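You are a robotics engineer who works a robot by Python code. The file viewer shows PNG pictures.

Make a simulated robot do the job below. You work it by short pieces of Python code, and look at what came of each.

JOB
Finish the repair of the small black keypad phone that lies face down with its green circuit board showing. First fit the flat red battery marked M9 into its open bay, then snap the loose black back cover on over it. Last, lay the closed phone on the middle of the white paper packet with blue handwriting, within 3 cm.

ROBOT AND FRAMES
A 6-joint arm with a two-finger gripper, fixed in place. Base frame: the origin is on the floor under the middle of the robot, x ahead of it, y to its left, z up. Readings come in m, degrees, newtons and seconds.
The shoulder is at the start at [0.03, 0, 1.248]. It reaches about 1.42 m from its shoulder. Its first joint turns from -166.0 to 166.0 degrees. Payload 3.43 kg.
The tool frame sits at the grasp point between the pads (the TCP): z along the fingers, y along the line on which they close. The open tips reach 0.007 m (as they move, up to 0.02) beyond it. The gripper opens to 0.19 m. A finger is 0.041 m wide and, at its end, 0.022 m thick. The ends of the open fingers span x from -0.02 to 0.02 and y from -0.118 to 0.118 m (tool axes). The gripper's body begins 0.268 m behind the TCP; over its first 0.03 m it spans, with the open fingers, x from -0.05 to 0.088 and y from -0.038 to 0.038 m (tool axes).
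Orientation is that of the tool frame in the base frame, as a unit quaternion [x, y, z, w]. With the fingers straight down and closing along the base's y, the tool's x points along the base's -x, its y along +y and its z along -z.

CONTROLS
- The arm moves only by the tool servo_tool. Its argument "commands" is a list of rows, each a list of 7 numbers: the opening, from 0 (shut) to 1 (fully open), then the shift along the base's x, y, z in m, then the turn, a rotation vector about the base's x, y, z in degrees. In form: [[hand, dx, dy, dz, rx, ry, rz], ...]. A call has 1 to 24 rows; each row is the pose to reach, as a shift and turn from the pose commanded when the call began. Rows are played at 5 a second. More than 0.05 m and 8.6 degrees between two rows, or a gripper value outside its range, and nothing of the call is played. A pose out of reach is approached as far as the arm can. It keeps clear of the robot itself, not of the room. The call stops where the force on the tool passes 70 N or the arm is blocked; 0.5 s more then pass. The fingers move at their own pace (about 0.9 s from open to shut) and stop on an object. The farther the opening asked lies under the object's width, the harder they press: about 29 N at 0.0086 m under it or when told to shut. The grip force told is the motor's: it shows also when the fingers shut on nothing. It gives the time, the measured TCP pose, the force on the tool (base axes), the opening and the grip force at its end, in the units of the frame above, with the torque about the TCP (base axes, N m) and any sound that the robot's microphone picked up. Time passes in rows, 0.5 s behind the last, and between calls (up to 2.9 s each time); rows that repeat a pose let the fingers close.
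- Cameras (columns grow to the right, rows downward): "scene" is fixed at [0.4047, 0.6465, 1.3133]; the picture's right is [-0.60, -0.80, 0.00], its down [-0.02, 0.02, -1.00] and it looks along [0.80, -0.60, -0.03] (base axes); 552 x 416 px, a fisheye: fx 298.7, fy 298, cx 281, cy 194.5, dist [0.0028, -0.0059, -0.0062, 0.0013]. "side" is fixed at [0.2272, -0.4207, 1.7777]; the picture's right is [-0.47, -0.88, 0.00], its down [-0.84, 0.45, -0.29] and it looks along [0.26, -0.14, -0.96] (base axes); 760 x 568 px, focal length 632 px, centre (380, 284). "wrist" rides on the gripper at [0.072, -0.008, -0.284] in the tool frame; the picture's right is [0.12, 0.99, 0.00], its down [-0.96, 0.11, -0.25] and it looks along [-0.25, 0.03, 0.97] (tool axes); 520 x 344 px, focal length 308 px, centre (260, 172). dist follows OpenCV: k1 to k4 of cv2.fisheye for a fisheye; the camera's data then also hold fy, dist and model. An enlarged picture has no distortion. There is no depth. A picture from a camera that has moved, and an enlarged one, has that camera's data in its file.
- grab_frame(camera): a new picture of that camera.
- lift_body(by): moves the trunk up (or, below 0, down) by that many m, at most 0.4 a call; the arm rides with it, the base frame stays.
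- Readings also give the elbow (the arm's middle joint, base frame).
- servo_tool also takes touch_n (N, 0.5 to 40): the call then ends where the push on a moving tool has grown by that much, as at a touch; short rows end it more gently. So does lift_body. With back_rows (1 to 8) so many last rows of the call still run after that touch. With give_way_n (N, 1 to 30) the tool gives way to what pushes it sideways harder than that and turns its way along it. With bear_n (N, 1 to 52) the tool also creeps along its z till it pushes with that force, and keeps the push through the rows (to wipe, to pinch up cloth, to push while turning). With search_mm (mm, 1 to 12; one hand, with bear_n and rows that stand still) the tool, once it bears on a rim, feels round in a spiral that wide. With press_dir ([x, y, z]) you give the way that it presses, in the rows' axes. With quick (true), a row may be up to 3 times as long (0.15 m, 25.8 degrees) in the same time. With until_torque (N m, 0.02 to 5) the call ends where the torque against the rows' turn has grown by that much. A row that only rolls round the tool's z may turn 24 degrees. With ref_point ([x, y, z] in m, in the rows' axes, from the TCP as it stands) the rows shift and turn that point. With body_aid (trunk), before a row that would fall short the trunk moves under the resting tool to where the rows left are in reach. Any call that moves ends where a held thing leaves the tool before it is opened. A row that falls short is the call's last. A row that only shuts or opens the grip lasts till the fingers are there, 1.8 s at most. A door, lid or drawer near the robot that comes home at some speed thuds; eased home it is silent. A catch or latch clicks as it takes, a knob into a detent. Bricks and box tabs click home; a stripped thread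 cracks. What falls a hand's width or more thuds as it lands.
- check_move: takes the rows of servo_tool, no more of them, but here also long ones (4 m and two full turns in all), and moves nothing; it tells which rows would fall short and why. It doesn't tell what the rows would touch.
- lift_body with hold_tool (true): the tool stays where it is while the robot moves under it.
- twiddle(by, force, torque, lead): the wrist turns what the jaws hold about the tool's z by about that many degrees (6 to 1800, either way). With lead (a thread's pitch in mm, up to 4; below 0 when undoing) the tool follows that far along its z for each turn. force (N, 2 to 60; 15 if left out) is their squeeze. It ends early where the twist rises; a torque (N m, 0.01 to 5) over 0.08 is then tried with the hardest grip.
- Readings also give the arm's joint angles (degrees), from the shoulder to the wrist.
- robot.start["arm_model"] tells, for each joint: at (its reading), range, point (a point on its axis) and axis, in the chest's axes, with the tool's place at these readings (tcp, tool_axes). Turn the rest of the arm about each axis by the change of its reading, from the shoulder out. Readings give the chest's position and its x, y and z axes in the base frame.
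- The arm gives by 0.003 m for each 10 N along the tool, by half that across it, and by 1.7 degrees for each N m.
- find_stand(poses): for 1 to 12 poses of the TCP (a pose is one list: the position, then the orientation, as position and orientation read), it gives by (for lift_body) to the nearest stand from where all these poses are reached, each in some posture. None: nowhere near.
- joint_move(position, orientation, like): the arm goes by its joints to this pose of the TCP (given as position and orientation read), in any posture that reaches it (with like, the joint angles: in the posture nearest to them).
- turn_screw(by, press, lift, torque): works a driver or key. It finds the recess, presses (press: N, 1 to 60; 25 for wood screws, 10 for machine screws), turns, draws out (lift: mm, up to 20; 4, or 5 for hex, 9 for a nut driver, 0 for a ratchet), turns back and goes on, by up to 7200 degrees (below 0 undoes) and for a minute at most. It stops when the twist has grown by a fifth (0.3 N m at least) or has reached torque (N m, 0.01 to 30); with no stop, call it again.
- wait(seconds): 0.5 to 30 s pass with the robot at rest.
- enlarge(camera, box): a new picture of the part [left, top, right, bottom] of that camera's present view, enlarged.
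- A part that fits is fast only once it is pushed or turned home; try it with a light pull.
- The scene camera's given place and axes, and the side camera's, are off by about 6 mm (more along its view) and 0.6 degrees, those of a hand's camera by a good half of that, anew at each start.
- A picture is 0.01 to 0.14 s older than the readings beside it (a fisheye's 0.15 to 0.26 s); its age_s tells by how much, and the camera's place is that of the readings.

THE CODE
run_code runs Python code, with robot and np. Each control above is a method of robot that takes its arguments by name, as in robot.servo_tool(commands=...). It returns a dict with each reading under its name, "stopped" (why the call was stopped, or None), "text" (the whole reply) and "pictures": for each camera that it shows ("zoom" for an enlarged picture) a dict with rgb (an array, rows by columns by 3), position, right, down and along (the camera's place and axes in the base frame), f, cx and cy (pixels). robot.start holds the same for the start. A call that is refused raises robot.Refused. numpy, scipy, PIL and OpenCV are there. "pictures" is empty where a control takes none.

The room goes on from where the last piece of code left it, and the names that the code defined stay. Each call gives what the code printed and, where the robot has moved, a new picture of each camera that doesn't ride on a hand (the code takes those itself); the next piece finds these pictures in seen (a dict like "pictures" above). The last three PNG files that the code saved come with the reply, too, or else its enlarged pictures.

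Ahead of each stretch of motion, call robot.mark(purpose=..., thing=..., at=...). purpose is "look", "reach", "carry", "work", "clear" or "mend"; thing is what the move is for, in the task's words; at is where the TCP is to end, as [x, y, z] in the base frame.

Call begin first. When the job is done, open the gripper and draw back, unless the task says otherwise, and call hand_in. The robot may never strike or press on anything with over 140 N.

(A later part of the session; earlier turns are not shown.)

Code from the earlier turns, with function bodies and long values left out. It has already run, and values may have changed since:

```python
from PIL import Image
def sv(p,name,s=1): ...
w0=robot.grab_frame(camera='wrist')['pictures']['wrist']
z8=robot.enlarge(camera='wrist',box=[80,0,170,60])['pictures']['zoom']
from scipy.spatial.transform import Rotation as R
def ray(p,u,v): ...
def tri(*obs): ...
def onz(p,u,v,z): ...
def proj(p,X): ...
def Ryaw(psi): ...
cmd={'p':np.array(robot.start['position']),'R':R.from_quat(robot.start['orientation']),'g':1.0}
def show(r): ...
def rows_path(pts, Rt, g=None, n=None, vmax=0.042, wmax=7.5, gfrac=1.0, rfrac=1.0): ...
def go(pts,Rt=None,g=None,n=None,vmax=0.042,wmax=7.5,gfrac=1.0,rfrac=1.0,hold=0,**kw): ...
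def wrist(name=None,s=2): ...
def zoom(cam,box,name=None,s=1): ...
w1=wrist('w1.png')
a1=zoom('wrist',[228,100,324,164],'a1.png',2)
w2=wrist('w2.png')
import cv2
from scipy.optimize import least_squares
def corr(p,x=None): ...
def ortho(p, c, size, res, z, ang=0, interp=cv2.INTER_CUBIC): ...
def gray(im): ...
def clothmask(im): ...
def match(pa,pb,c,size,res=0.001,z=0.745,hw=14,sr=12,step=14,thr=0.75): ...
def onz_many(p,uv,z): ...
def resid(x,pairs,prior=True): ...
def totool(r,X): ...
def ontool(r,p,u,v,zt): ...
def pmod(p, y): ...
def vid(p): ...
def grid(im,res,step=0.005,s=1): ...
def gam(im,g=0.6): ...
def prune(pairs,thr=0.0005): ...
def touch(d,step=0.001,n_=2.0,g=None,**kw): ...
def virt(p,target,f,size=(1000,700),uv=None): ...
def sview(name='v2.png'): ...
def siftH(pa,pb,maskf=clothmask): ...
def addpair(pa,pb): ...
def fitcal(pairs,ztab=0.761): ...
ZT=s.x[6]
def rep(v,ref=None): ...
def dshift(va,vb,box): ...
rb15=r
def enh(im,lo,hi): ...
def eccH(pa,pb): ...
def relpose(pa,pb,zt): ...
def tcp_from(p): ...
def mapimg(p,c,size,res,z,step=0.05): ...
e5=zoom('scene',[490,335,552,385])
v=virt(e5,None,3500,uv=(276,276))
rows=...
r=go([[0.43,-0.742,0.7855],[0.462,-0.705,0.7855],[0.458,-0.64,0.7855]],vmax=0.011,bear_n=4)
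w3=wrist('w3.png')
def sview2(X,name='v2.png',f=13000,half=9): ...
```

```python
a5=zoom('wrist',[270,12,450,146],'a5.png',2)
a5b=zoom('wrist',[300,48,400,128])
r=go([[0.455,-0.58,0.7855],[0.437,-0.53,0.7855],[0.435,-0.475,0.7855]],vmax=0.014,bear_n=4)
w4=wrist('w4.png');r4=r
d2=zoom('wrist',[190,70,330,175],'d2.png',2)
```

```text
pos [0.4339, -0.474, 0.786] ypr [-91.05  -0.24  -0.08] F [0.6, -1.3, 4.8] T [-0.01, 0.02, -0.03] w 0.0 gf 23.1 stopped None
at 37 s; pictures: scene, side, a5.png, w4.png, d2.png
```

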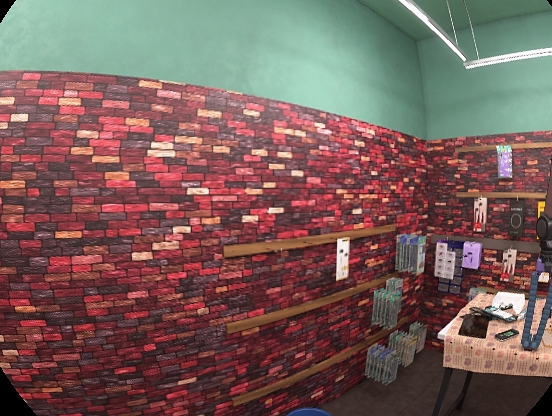

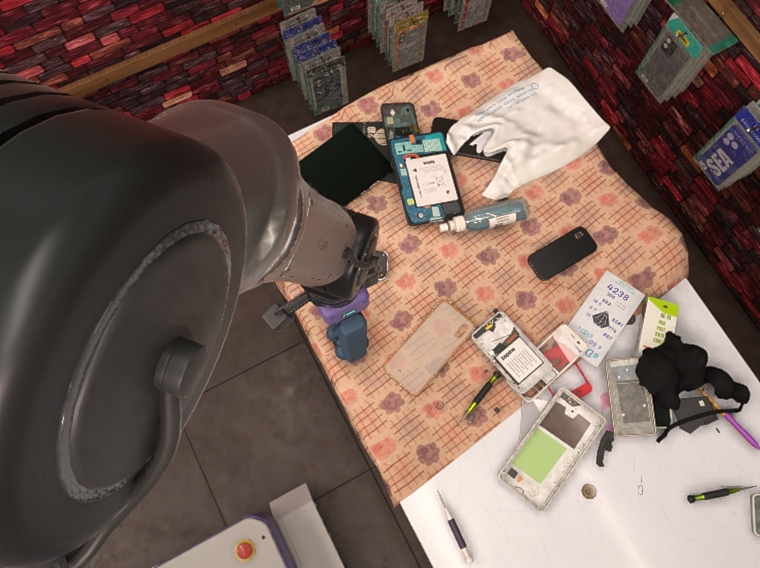

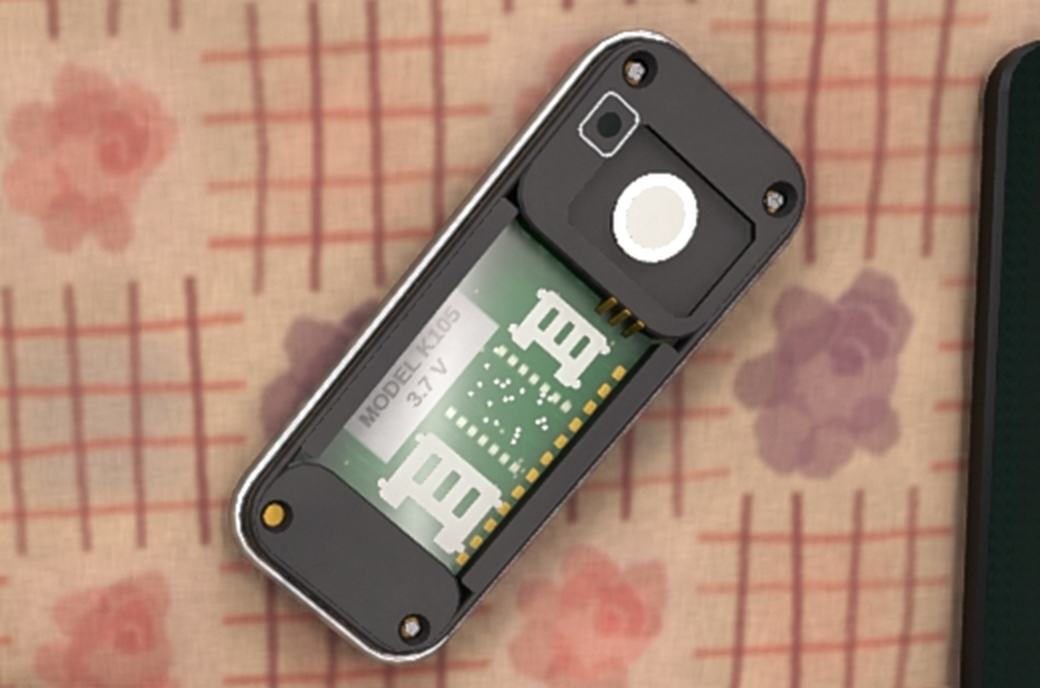

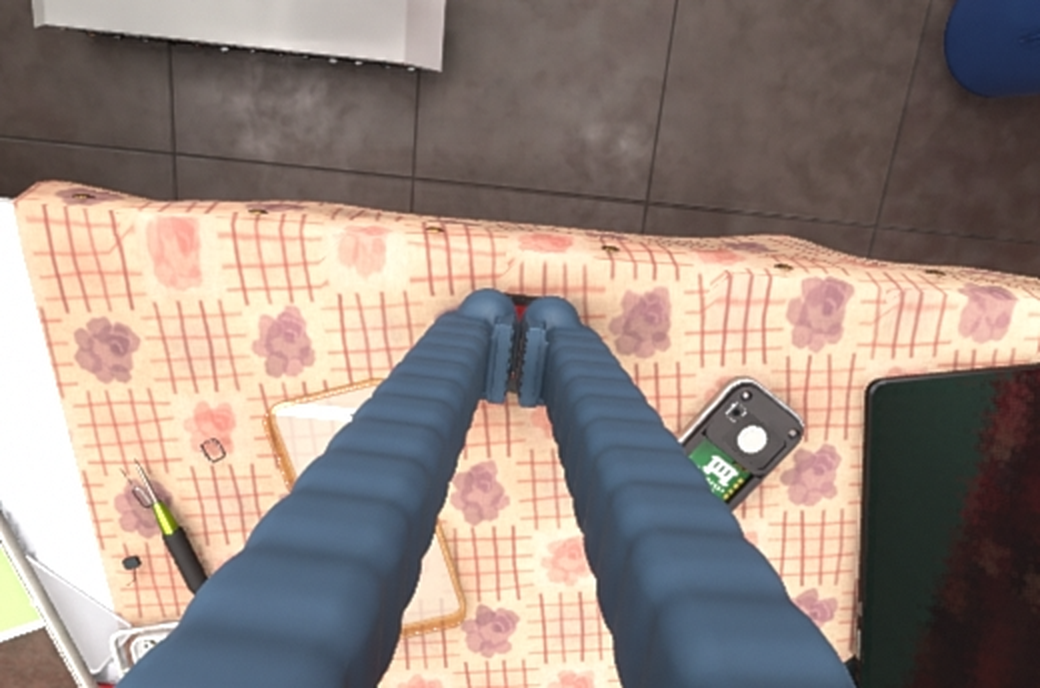

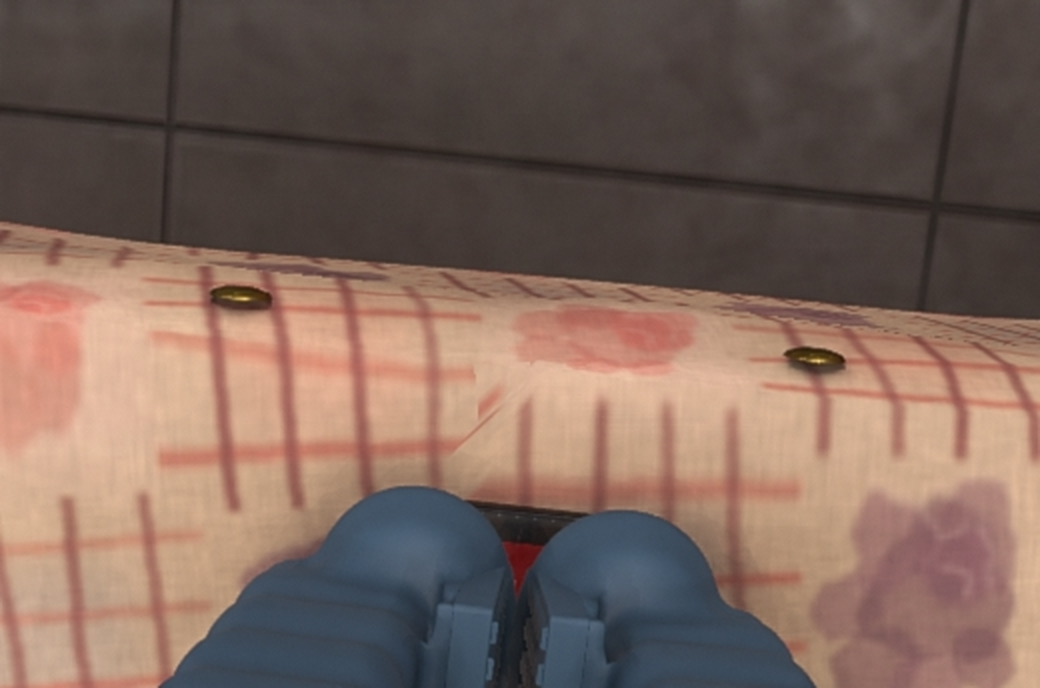

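```python
g1=zoom('wrist',[0,80,70,130],'g1.png',2)
a6=zoom('wrist',[330,180,430,262],'a6.png',2)
im=mapimg(w4,(0.45,-0.44),(0.6,0.12),0.0004,ZT-0.001,0.02)
Image.fromarray(im).save('o.png')
print(onz(corr(w0),367/2,312/2,0.76),onz(corr(w0),368/2,337/2,0.76))
```

```text
[ 0.7852 -0.4284  0.76  ] [ 0.81   -0.4261  0.76  ]
at 37 s; pictures: g1.png, a6.png, o.png
```

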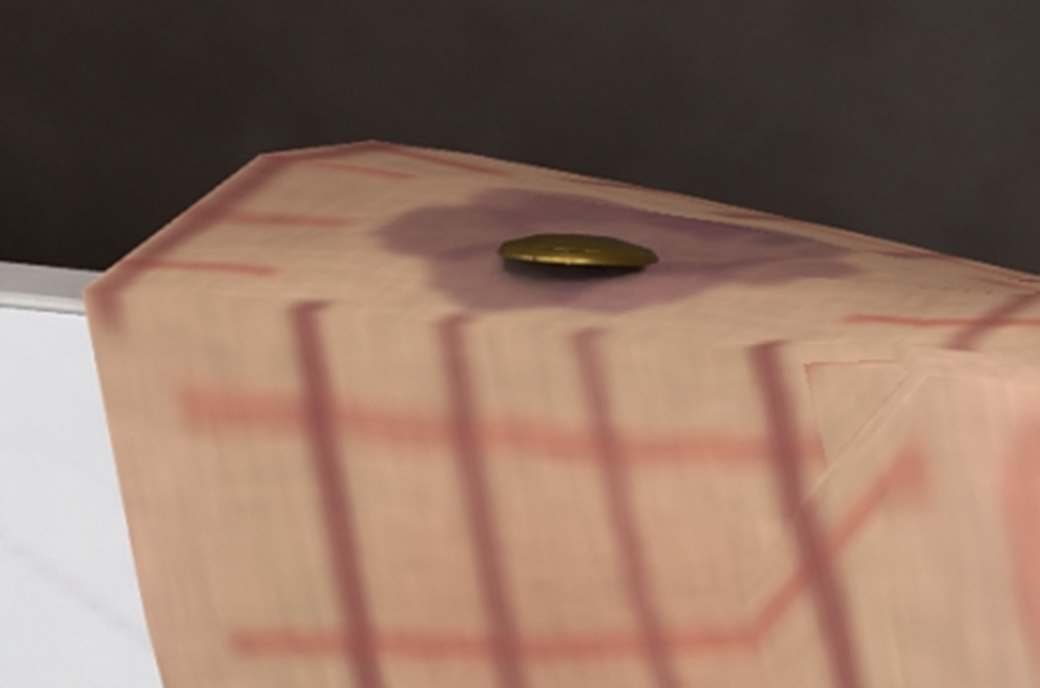

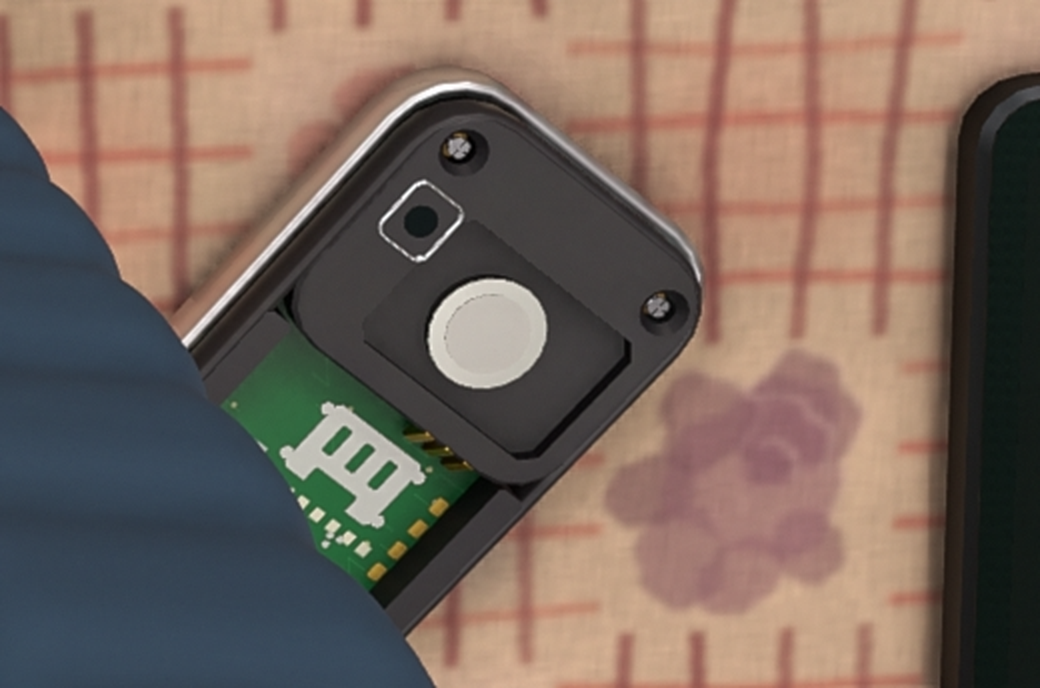

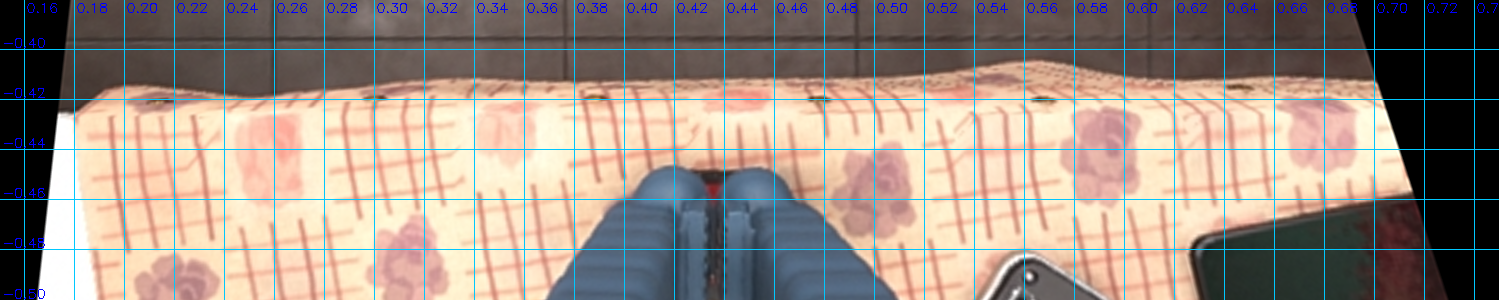

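```python
for q in [(10,291),(80,299),(10,306),(80,314),(10,263)]: print(q,onz(corr(g1),q[0]/2,q[1]/2,0.760))
print('batt near bottom edge',onz(corr(d2),525/2,504/2,ZT),'top',onz(corr(d2),525/2,516/2,ZT+0.0054))
print('tack',tri((corr(w4),783/2,267/2),(corr(w0),386/2,73/2)))
print('pads',[onz(corr(d2),u/2,v/2,0.786+0.0175) for u,v in [(485,607),(555,617)]])
for nm,o in [('TL',[(z8,355,225),(a1,927/2,419/2),(a5,774/2,200/2),(a6,656/2,306/2)]),('BL',[(z8,419,127),(a1,876/2,150/2),(a5,636/2,71/2),(a6,458/2,147/2)]),('BR',[(a1,115/2,326/2),(a5,274/2,514/2)]),('TR',[(a1,178/2,588/2),(a5,412/2,626/2)]),('lens',[(z8,386,108),(a1,804/2,186/2),(a5,609/2,124/2),(a6,421/2,220/2)])]:
    print(nm,tri(*[(corr(p),u,v) for p,u,v in o]))
```

```text
(10, 291) [ 0.1738 -0.4276  0.76  ]
(80, 299) [ 0.1787 -0.4276  0.76  ]
(10, 306) [ 0.1737 -0.4286  0.76  ]
(80, 314) [ 0.1786 -0.4287  0.76  ]
(10, 263) [ 0.174  -0.4256  0.76  ]
batt near bottom edge [ 0.4353 -0.4472  0.761 ] top [ 0.4354 -0.4481  0.7664]
tack (array([ 0.5681, -0.422 ,  0.7597]), [0.0019, 0.0019])
pads [array([ 0.4302, -0.4545,  0.8035]), array([ 0.44  , -0.455 ,  0.8035])]
TL (array([ 0.585 , -0.5073,  0.772 ]), [0.0017, 0.001, 0.0004, 0.0022])
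BL (array([ 0.5556, -0.4889,  0.7726]), [0.0017, 0.0011, 0.0003, 0.0024])
BR (array([ 0.5024, -0.5713,  0.7767]), [0.0003, 0.0003])
TR (array([ 0.5308, -0.5892,  0.7789]), [0.0004, 0.0004])
lens (array([ 0.5521, -0.4982,  0.7743]), [0.0016, 0.0011, 0.0004, 0.0024])
at 37 s; pictures: none, as the robot has not moved
```

```python
r=go(cmd['p']+[0,0.0395,0],vmax=0.008,bear_n=4)
r5=r
d3=zoom('wrist',[190,110,330,215],'d3.png',2)
w5=wrist()
g2=zoom('wrist',[0,105,70,155])
print('batt near top edge',onz(corr(d3),525/2,(176+15*7.43-0)/2,ZT+0.0054))
Image.fromarray(mapimg(w5,(0.35,-0.43),(0.4,0.1),0.0003,ZT,0.01)).save('o.png')
vv=sview2(np.array(r['position'])+[0.025,0,-0.02],f=9000,half=14)
```

```text
pos [0.434, -0.4352, 0.7849] ypr [-91.05  -0.24  -0.08] F [0.6, -1.6, 3.6] T [0.0, 0.01, -0.02] w 0.0 gf 23.0 stopped None
batt near top edge [ 0.4342 -0.414   0.7664]
at 39 s; pictures: scene, side, d3.png, o.png, v2.png
```

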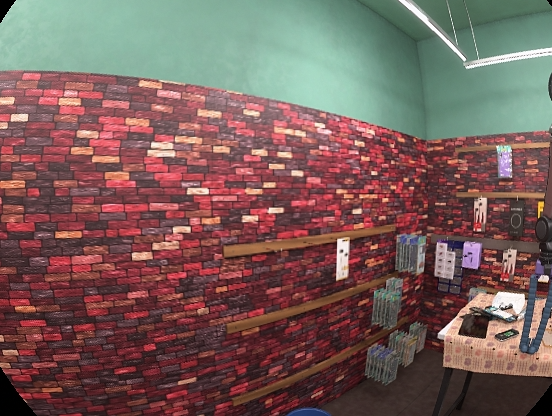

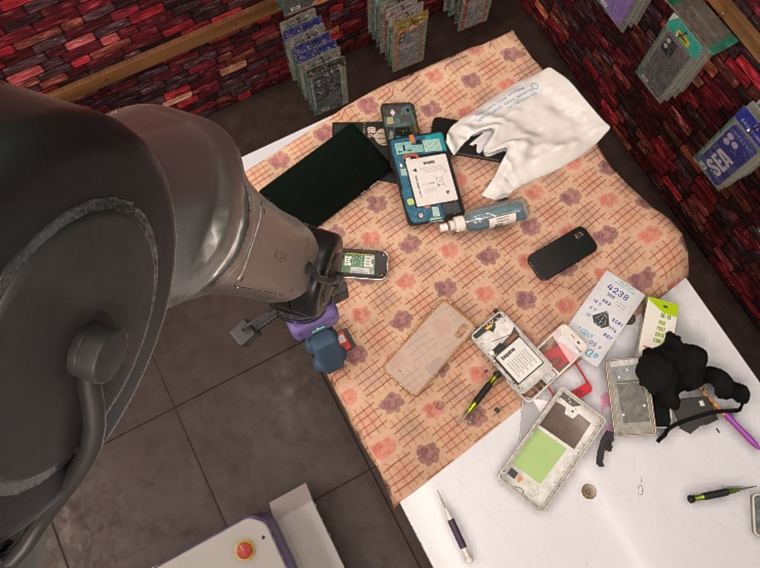

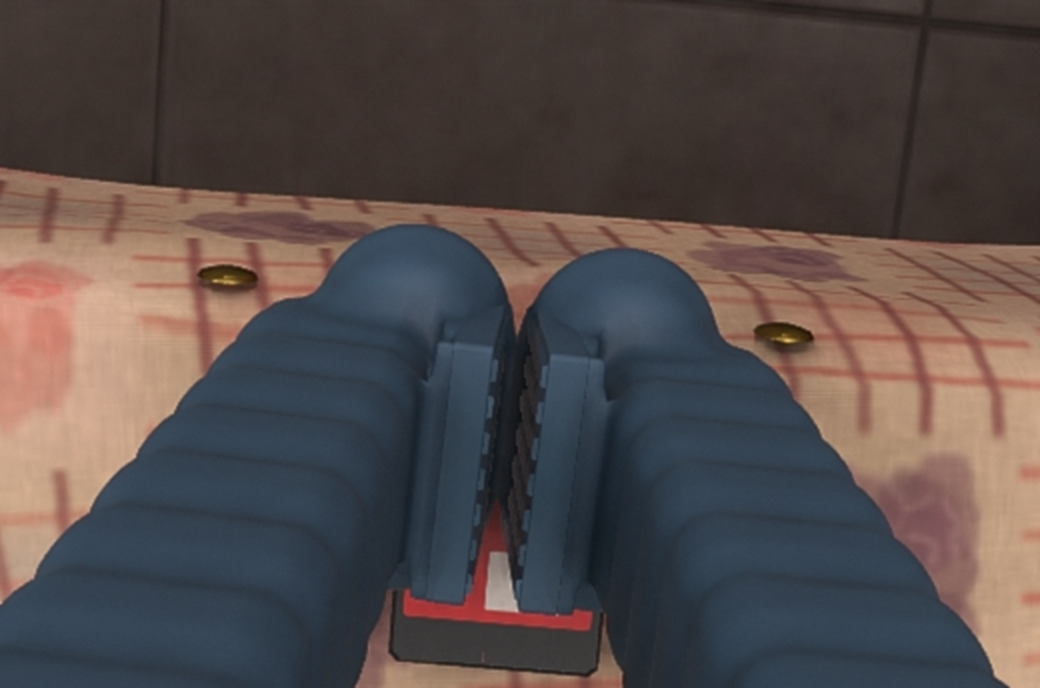

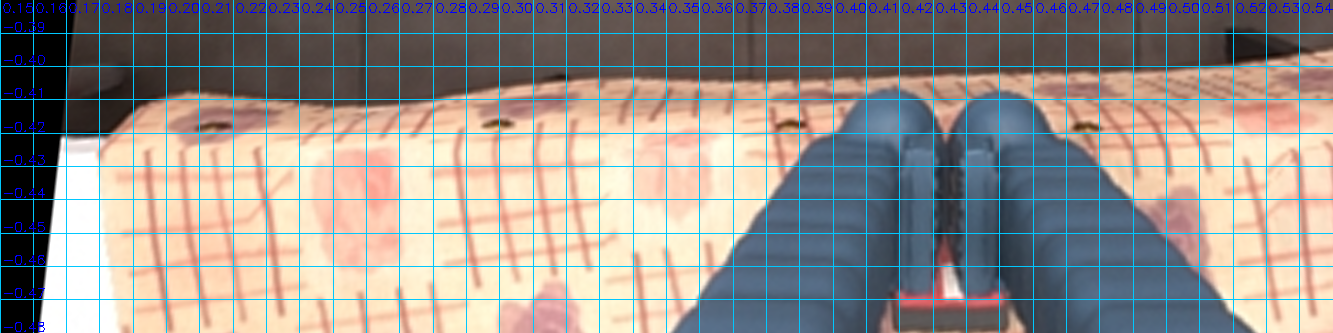

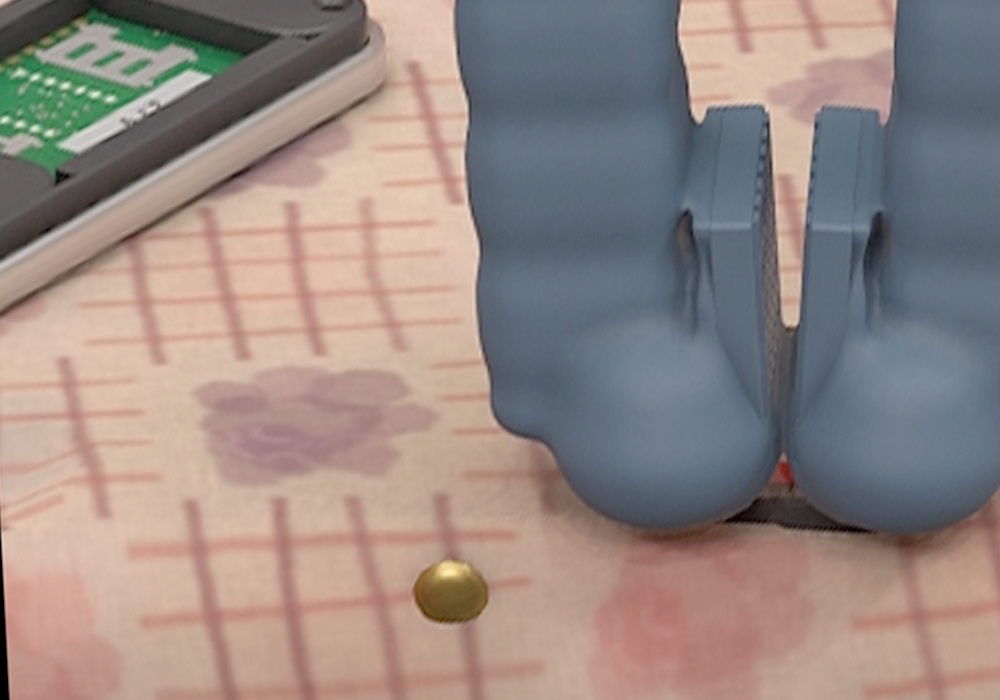

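```python
print(onz(corr(d3),495/2,668/2,ZT+0.0054),onz(corr(d3),392/2,655/2,ZT+0.0054),onz(corr(d3),598/2,670/2,ZT+0.0054))
vv=sview2(np.array(r5['position'])+[0.0,0,-0.025],f=15000,half=9)
s1=zoom('side',[290,305,380,395],'s1.png',1.3)
vv2=sview2([0.78,-0.43,0.755],'v3.png',f=9000,half=14)
```

```text
[ 0.4356 -0.4776  0.7664] [ 0.4187 -0.4769  0.7664] [ 0.4524 -0.4763  0.7664]
at 39 s; pictures: v2.png, s1.png, v3.png
```

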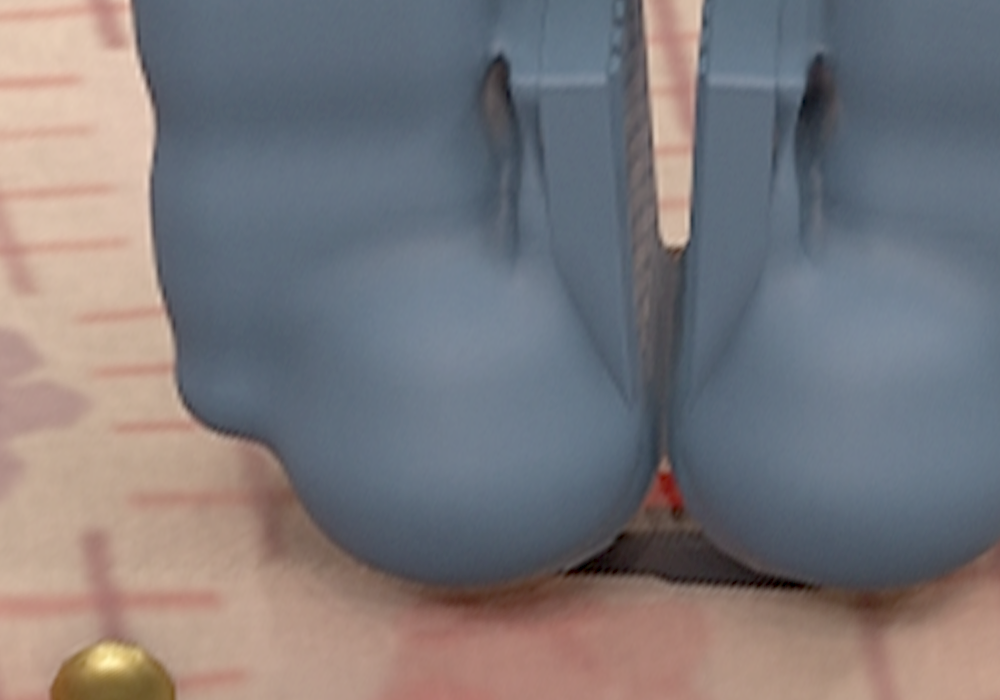

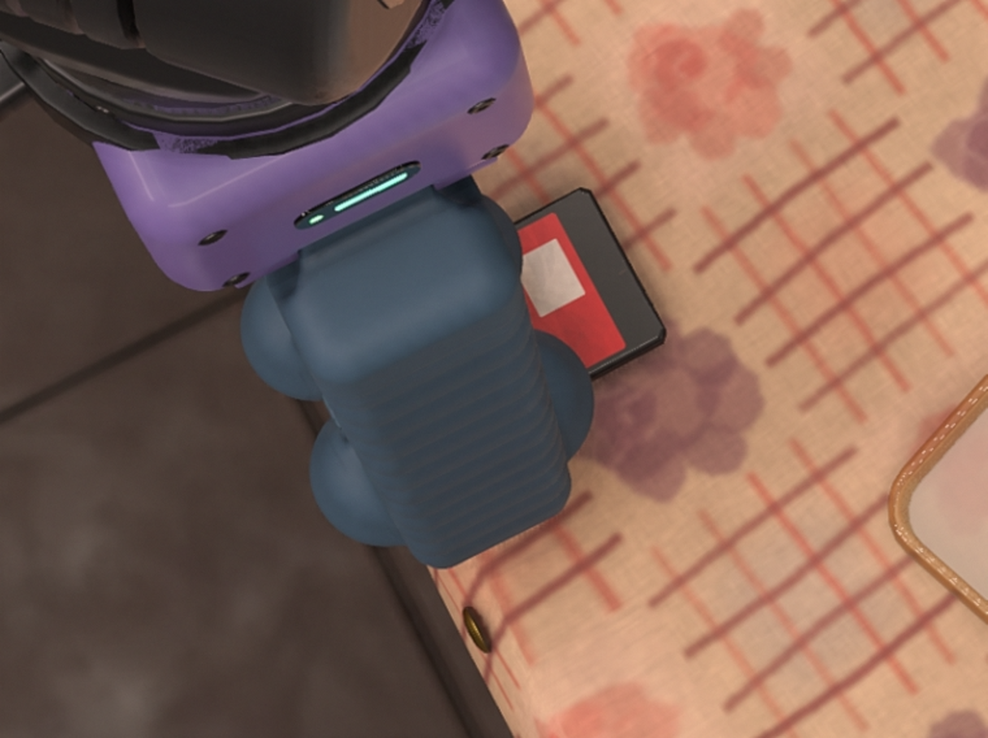

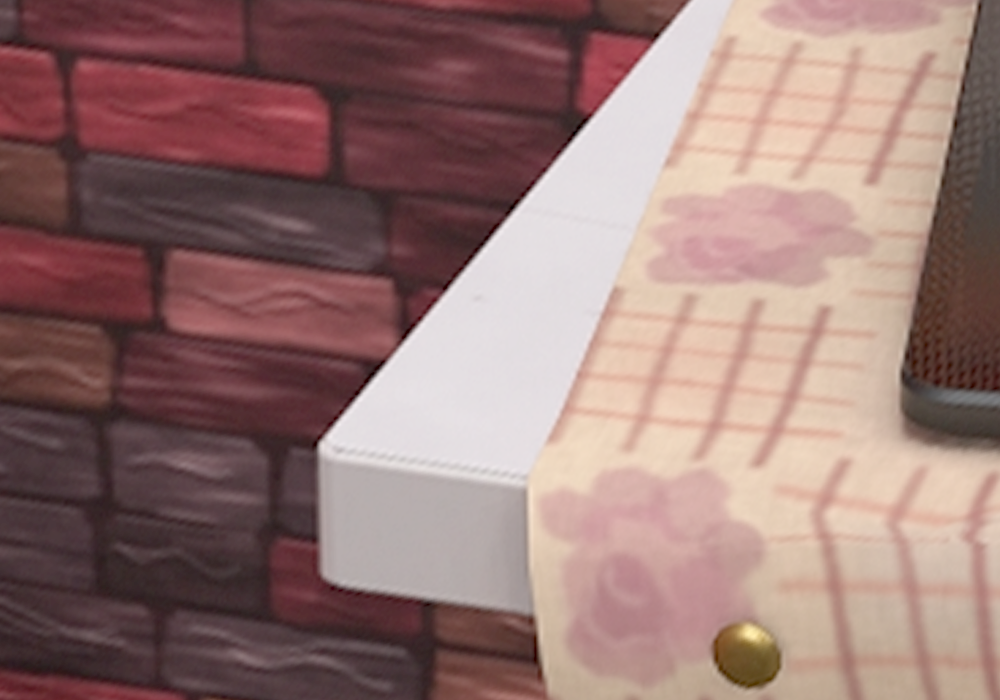

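```python
robot.mark(purpose='mend',thing='red battery M9',at=[0.4355,-0.490,0.782])
cmd['p']=np.array([0.434,-0.4350,0.785])
r=go([[0.434,-0.435,0.805],[0.435,-0.50,0.803],[0.4352,-0.5105,0.80],[0.4352,-0.5105,0.7825]],vmax=0.02)
d4=zoom('wrist',[190,75,330,180],'d4.png',2)
def bat_near(p):
    pass
im,_=ortho(corr(d4),(0.435,-0.46),(0.09,0.1),0.000125,ZT+0.0054);Image.fromarray(grid(gam(im),0.000125)).save('o.png')
vv=sview2([0.435,-0.46,0.76],f=11000,half=12)
```

```text
pos [0.4349, -0.5118, 0.7828] ypr [-91.05  -0.08  -0.24] F [0.1, -0.1, 0.4] T [0.0, -0.03, -0.01] w 0.0 gf 27.7 stopped None
at 41 s; pictures: scene, side, d4.png, o.png, v2.png
```

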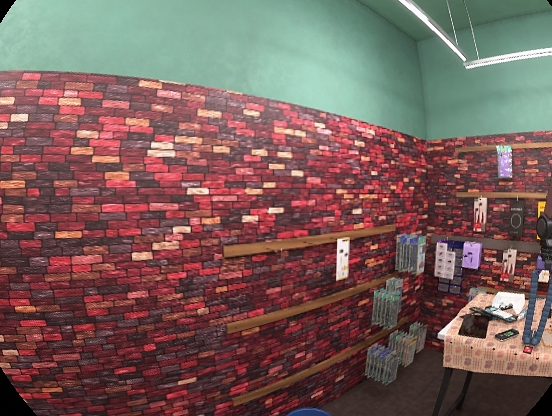

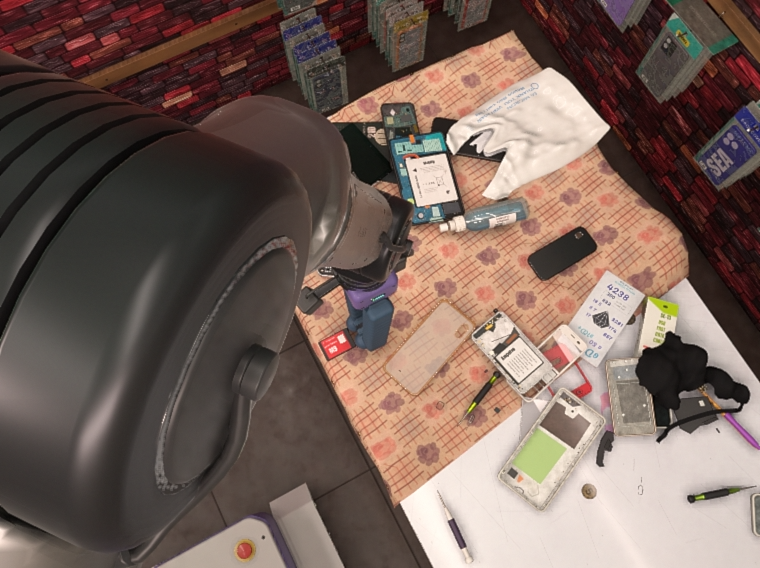

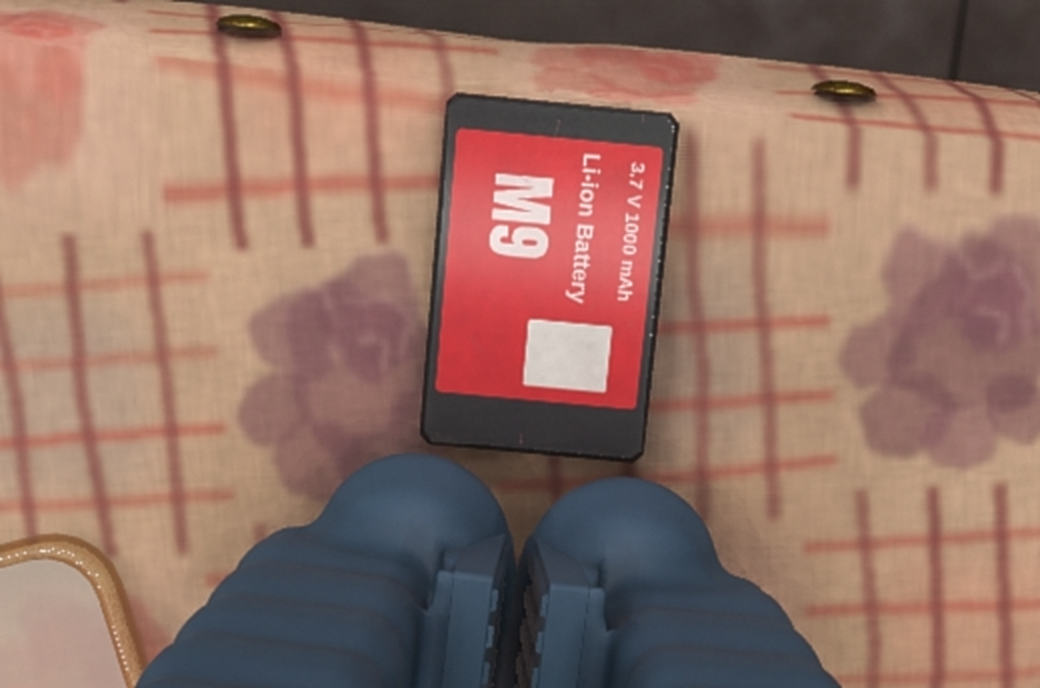

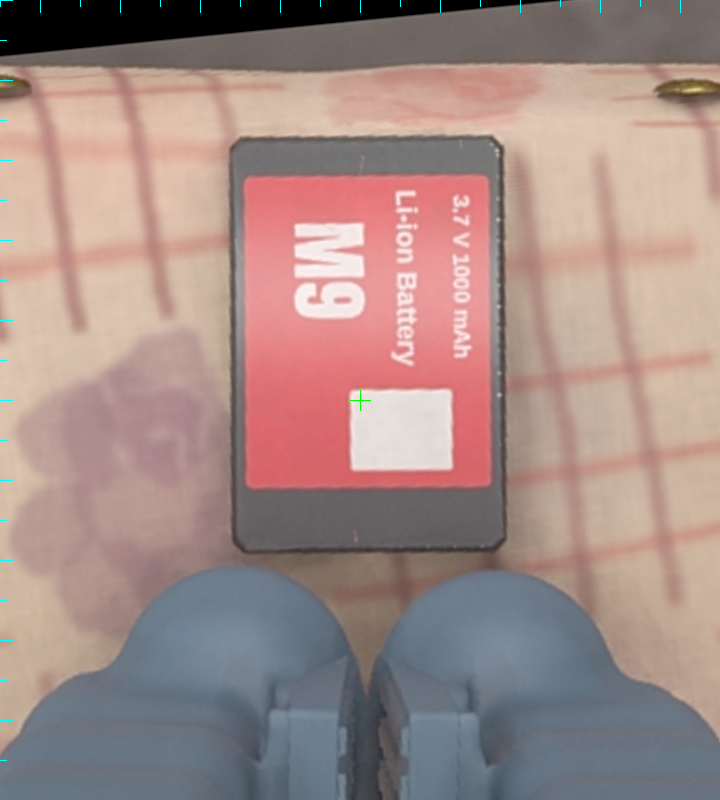

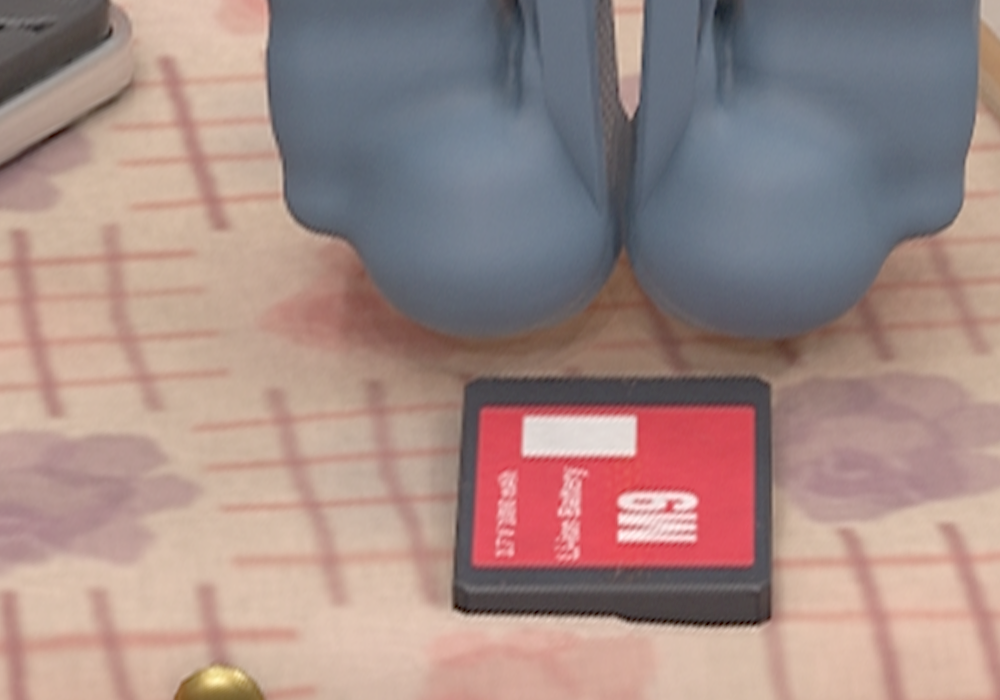

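```python
r=touch([0.0005,0.022,-0.0012],step=0.0012,n_=4)
d5=zoom('wrist',[190,75,330,180],'d5.png',2)
im,_=ortho(corr(d5),(0.435,-0.46),(0.09,0.1),0.000125,ZT+0.0054);Image.fromarray(grid(gam(im),0.000125)).save('o.png')
vv=sview2([0.435,-0.46,0.76],f=11000,half=12)
```

```text
pos [0.4361, -0.5045, 0.7815] ypr [-90.97  -0.08  -0.24] F [0.1, 0.1, 2.6] T [0.04, 0.0, 0.03] w 0.0 gf 27.4 stopped stopped in row 10: the force on the tool changed by as much as was asked; the commanded pose now lies on the row's line, as far along as the tool got
at 43 s; pictures: scene, side, d5.png, o.png, v2.png
```

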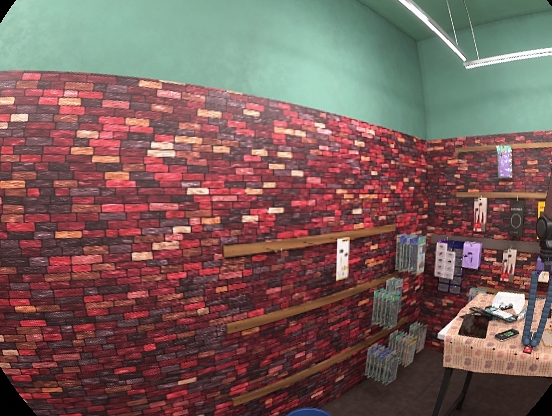

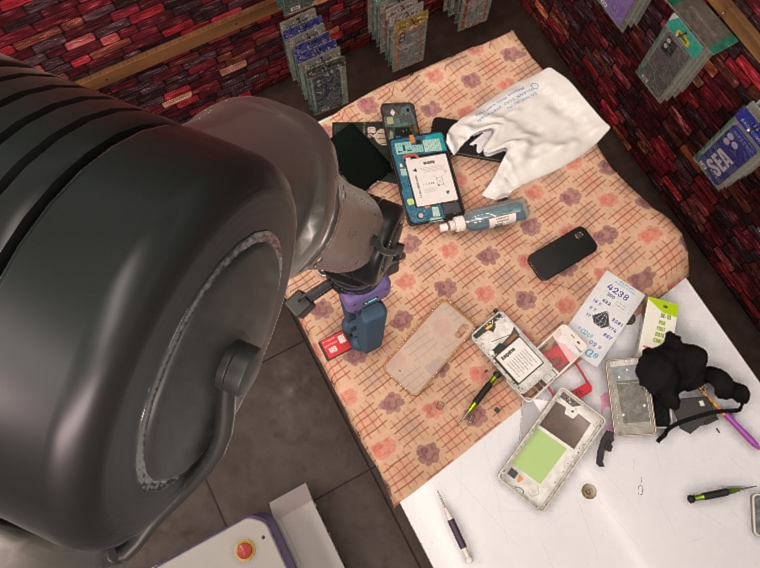

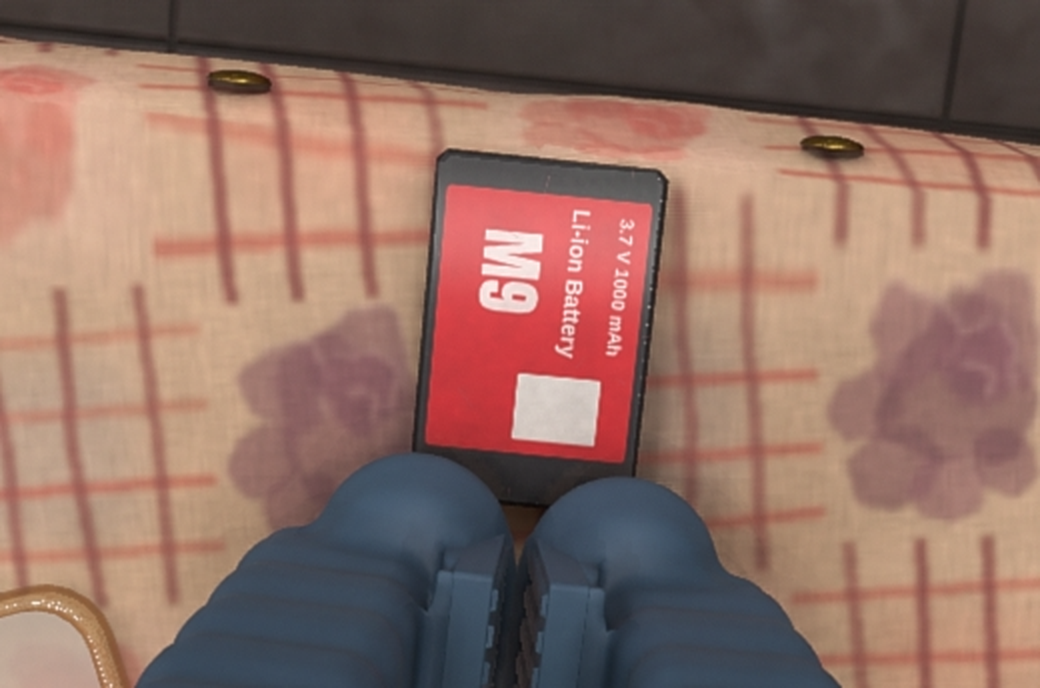

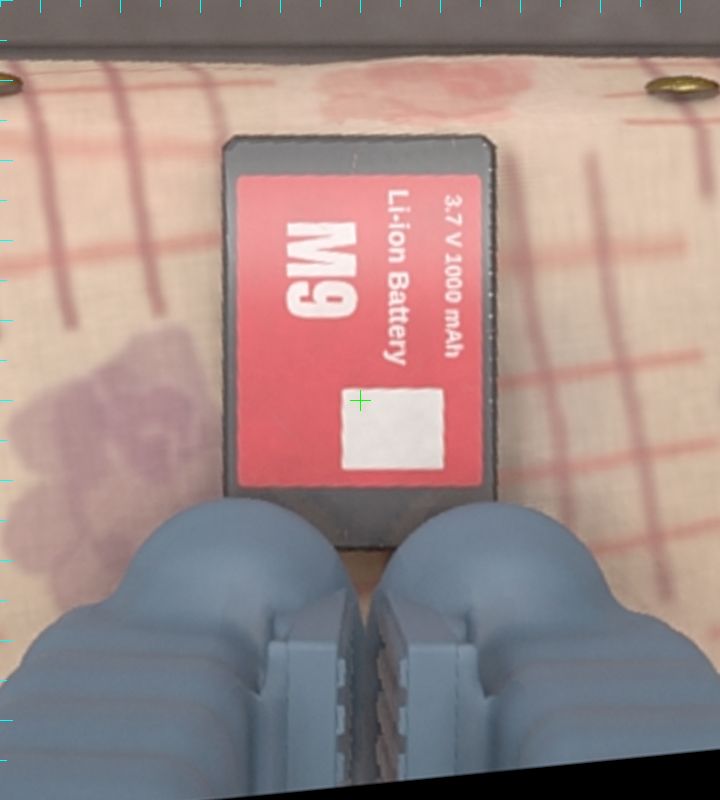

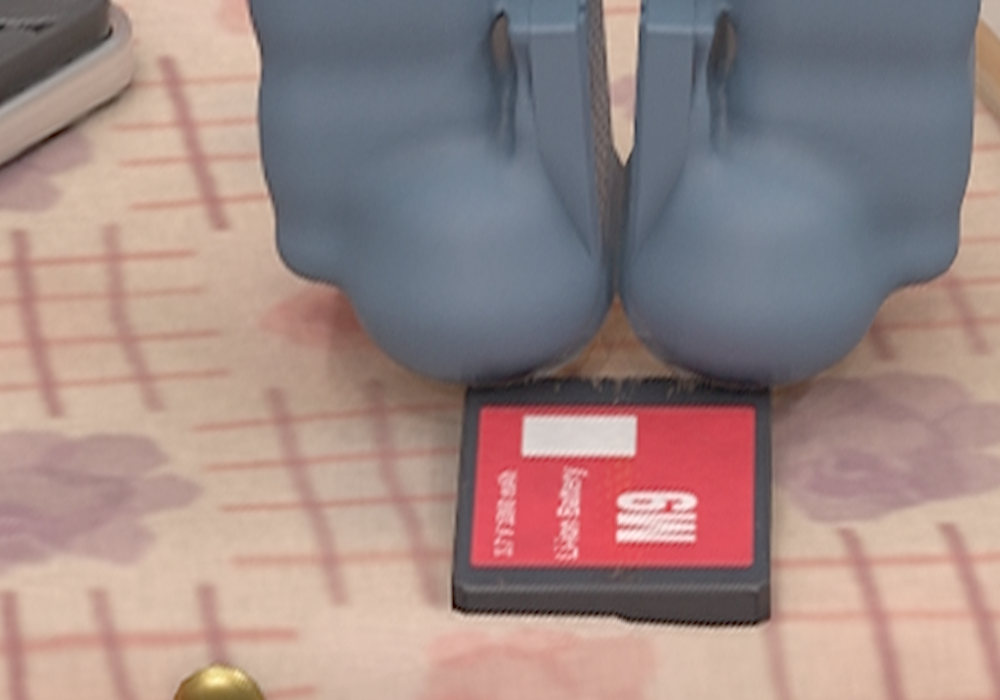

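```python
def relpose2(pa,pb,zt,ymax=-0.432):
    A,B=siftH(pa,pb);H,m=cv2.findHomography(A,B,cv2.RANSAC,1.0)
    X=onz_many(corr(pa),A,zt);m=(m.ravel()>0)&(X[:,1]<ymax);X=X[m];B=B[m]
    def res(y):
        return np.r_[(onz_many(corr(pmod(pb,y)),B,zt)-X)[:,:2].ravel()/0.0001,y[:3]/np.radians(0.12)]
    s=least_squares(res,np.zeros(6),loss='soft_l1',x_scale=0.001)
    return pmod(pb,s.x),len(B),np.median(abs(s.fun))*0.1
w6=wrist()
for nm,pa,pb in [('d4-d5',d4,d5),('d2-d4',d2,d4),('d2-d5',d2,d5),('w4-w6',w4,w6),('w3-w6',w3,w6)]:
    try:
        q,n,e=relpose2(pa,pb,ZT);print(nm,n,round(e,3),'img',((tcp_from(q)-tcp_from(pa))*1000).round(2),'read',((tcp_from(pb)-tcp_from(pa))*1000).round(2))
    except Exception as ex: print(nm,ex)
s1=zoom('side',[305,315,375,368],'s1.png',1.3)
```

```text
d4-d5 207 0.05 img [ 0.88  8.31 -0.71] read [-0.13  8.29 -1.21]
d2-d4 69 0.057 img [  0.8  -35.9   -2.82] read [  0.38 -36.24  -3.05]
d2-d5 71 0.055 img [  1.73 -27.64  -3.65] read [  0.26 -27.95  -4.26]
w4-w6 709 0.08 img [  1.78 -27.63  -3.63] read [  0.26 -27.95  -4.26]
w3-w6 246 0.095 img [-21.27 135.83  -3.61] read [-21.58 136.85  -5.24]
at 43 s; pictures: s1.png
```

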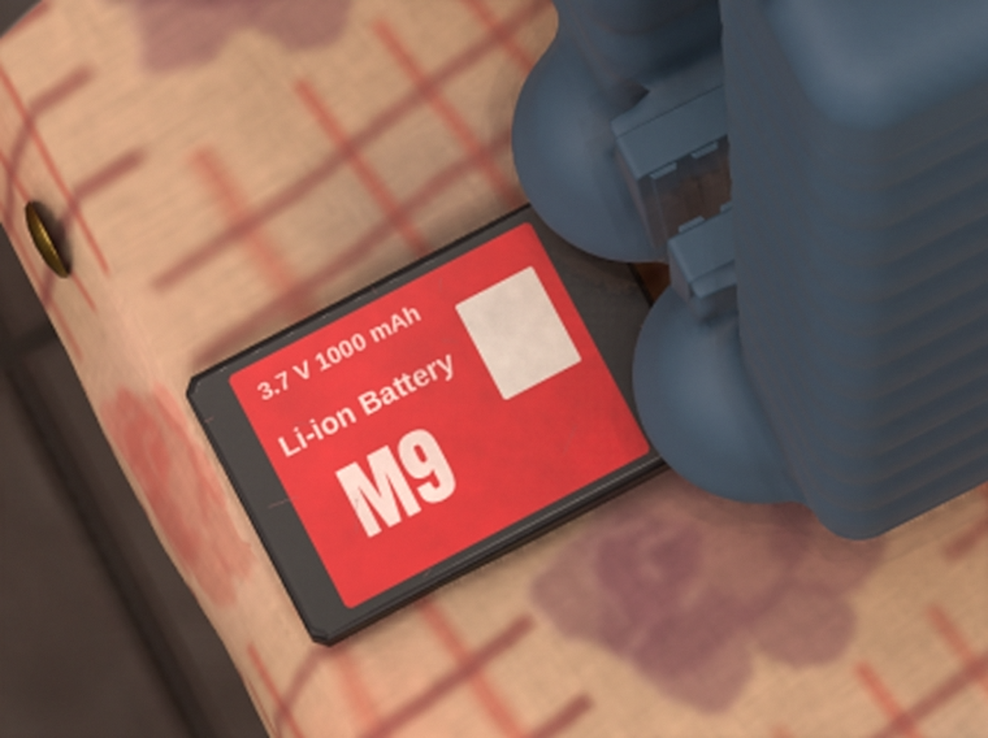

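```python
sd=robot.start['pictures']['side']
# register the side camera to the wrist camera's frame on the cloth
def side_pairs(ps,pw,c,size):
    res=0.001;A,X=ortho(corr(pw),c,size,res,ZT);B,_=ortho(ps,c,size,res,ZT)
    ga,gb=gray(A),gray(B);ma,mb=clothmask(A),clothmask(B);hw,sr=16,20;out=[]
    for v in range(hw+sr,ga.shape[0]-hw-sr,16):
        for u in range(hw+sr,ga.shape[1]-hw-sr,16):
            if X[v,u,1]>-0.445 or ma[v-hw:v+hw+1,u-hw:u+hw+1].mean()<0.97: continue
            m=cv2.matchTemplate(gb[v-hw-sr:v+hw+sr+1,u-hw-sr:u+hw+sr+1],ga[v-hw:v+hw+1,u-hw:u+hw+1],cv2.TM_CCOEFF_NORMED);j,i=np.unravel_index(m.argmax(),m.shape)
            if m[j,i]<0.75 or min(i,j)==0 or max(i,j)==2*sr: continue
            di=.5*(m[j,i-1]-m[j,i+1])/(m[j,i-1]-2*m[j,i]+m[j,i+1]);dj=.5*(m[j-1,i]-m[j+1,i])/(m[j-1,i]-2*m[j,i]+m[j+1,i])
            out.append((X[v,u],proj(ps,X[v,u]+[(i-sr+di)*res,-(j-sr+dj)*res,0])))
    return out
o=sum([side_pairs(sd,pw,(0.45,-0.7),(0.6,0.62)) for pw in (w1,w2,w3,w4)],[])
Xs=np.array([a for a,b in o]);Us=np.array([b for a,b in o])
ss=least_squares(lambda y:np.r_[(onz_many(pmod(sd,y),Us,ZT)-Xs)[:,:2].ravel()/0.001,y[:3]/0.01,y[3:]/0.008],np.zeros(6),loss='soft_l1',x_scale=0.001)
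print(len(o),ss.x,np.median(abs(ss.fun)));ys=ss.x
def scorr(p): return pmod(p,ys)
s2=zoom('side',[310,360,520,568])
Image.fromarray(mapimg(scorr(s2),(0.24,-0.47),(0.44,0.24),0.0004,ZT,0.02)).save('o.png')
print(robot.check_move(commands=[[0,0,0.05,0.01,0,0,0],[0,-0.15,0.05,0.005,0,0,0],[0,-0.31,0.05,0.005,0,0,0],[0.25,-0.31,0.105,-0.008,0,0,0]])['text'])
```

```text
601 [-0.0142  0.0048 -0.0057  0.0039  0.015  -0.0177] 0.4965771429494281
every row is in reach
at 43 s; pictures: scene, side, o.png
```

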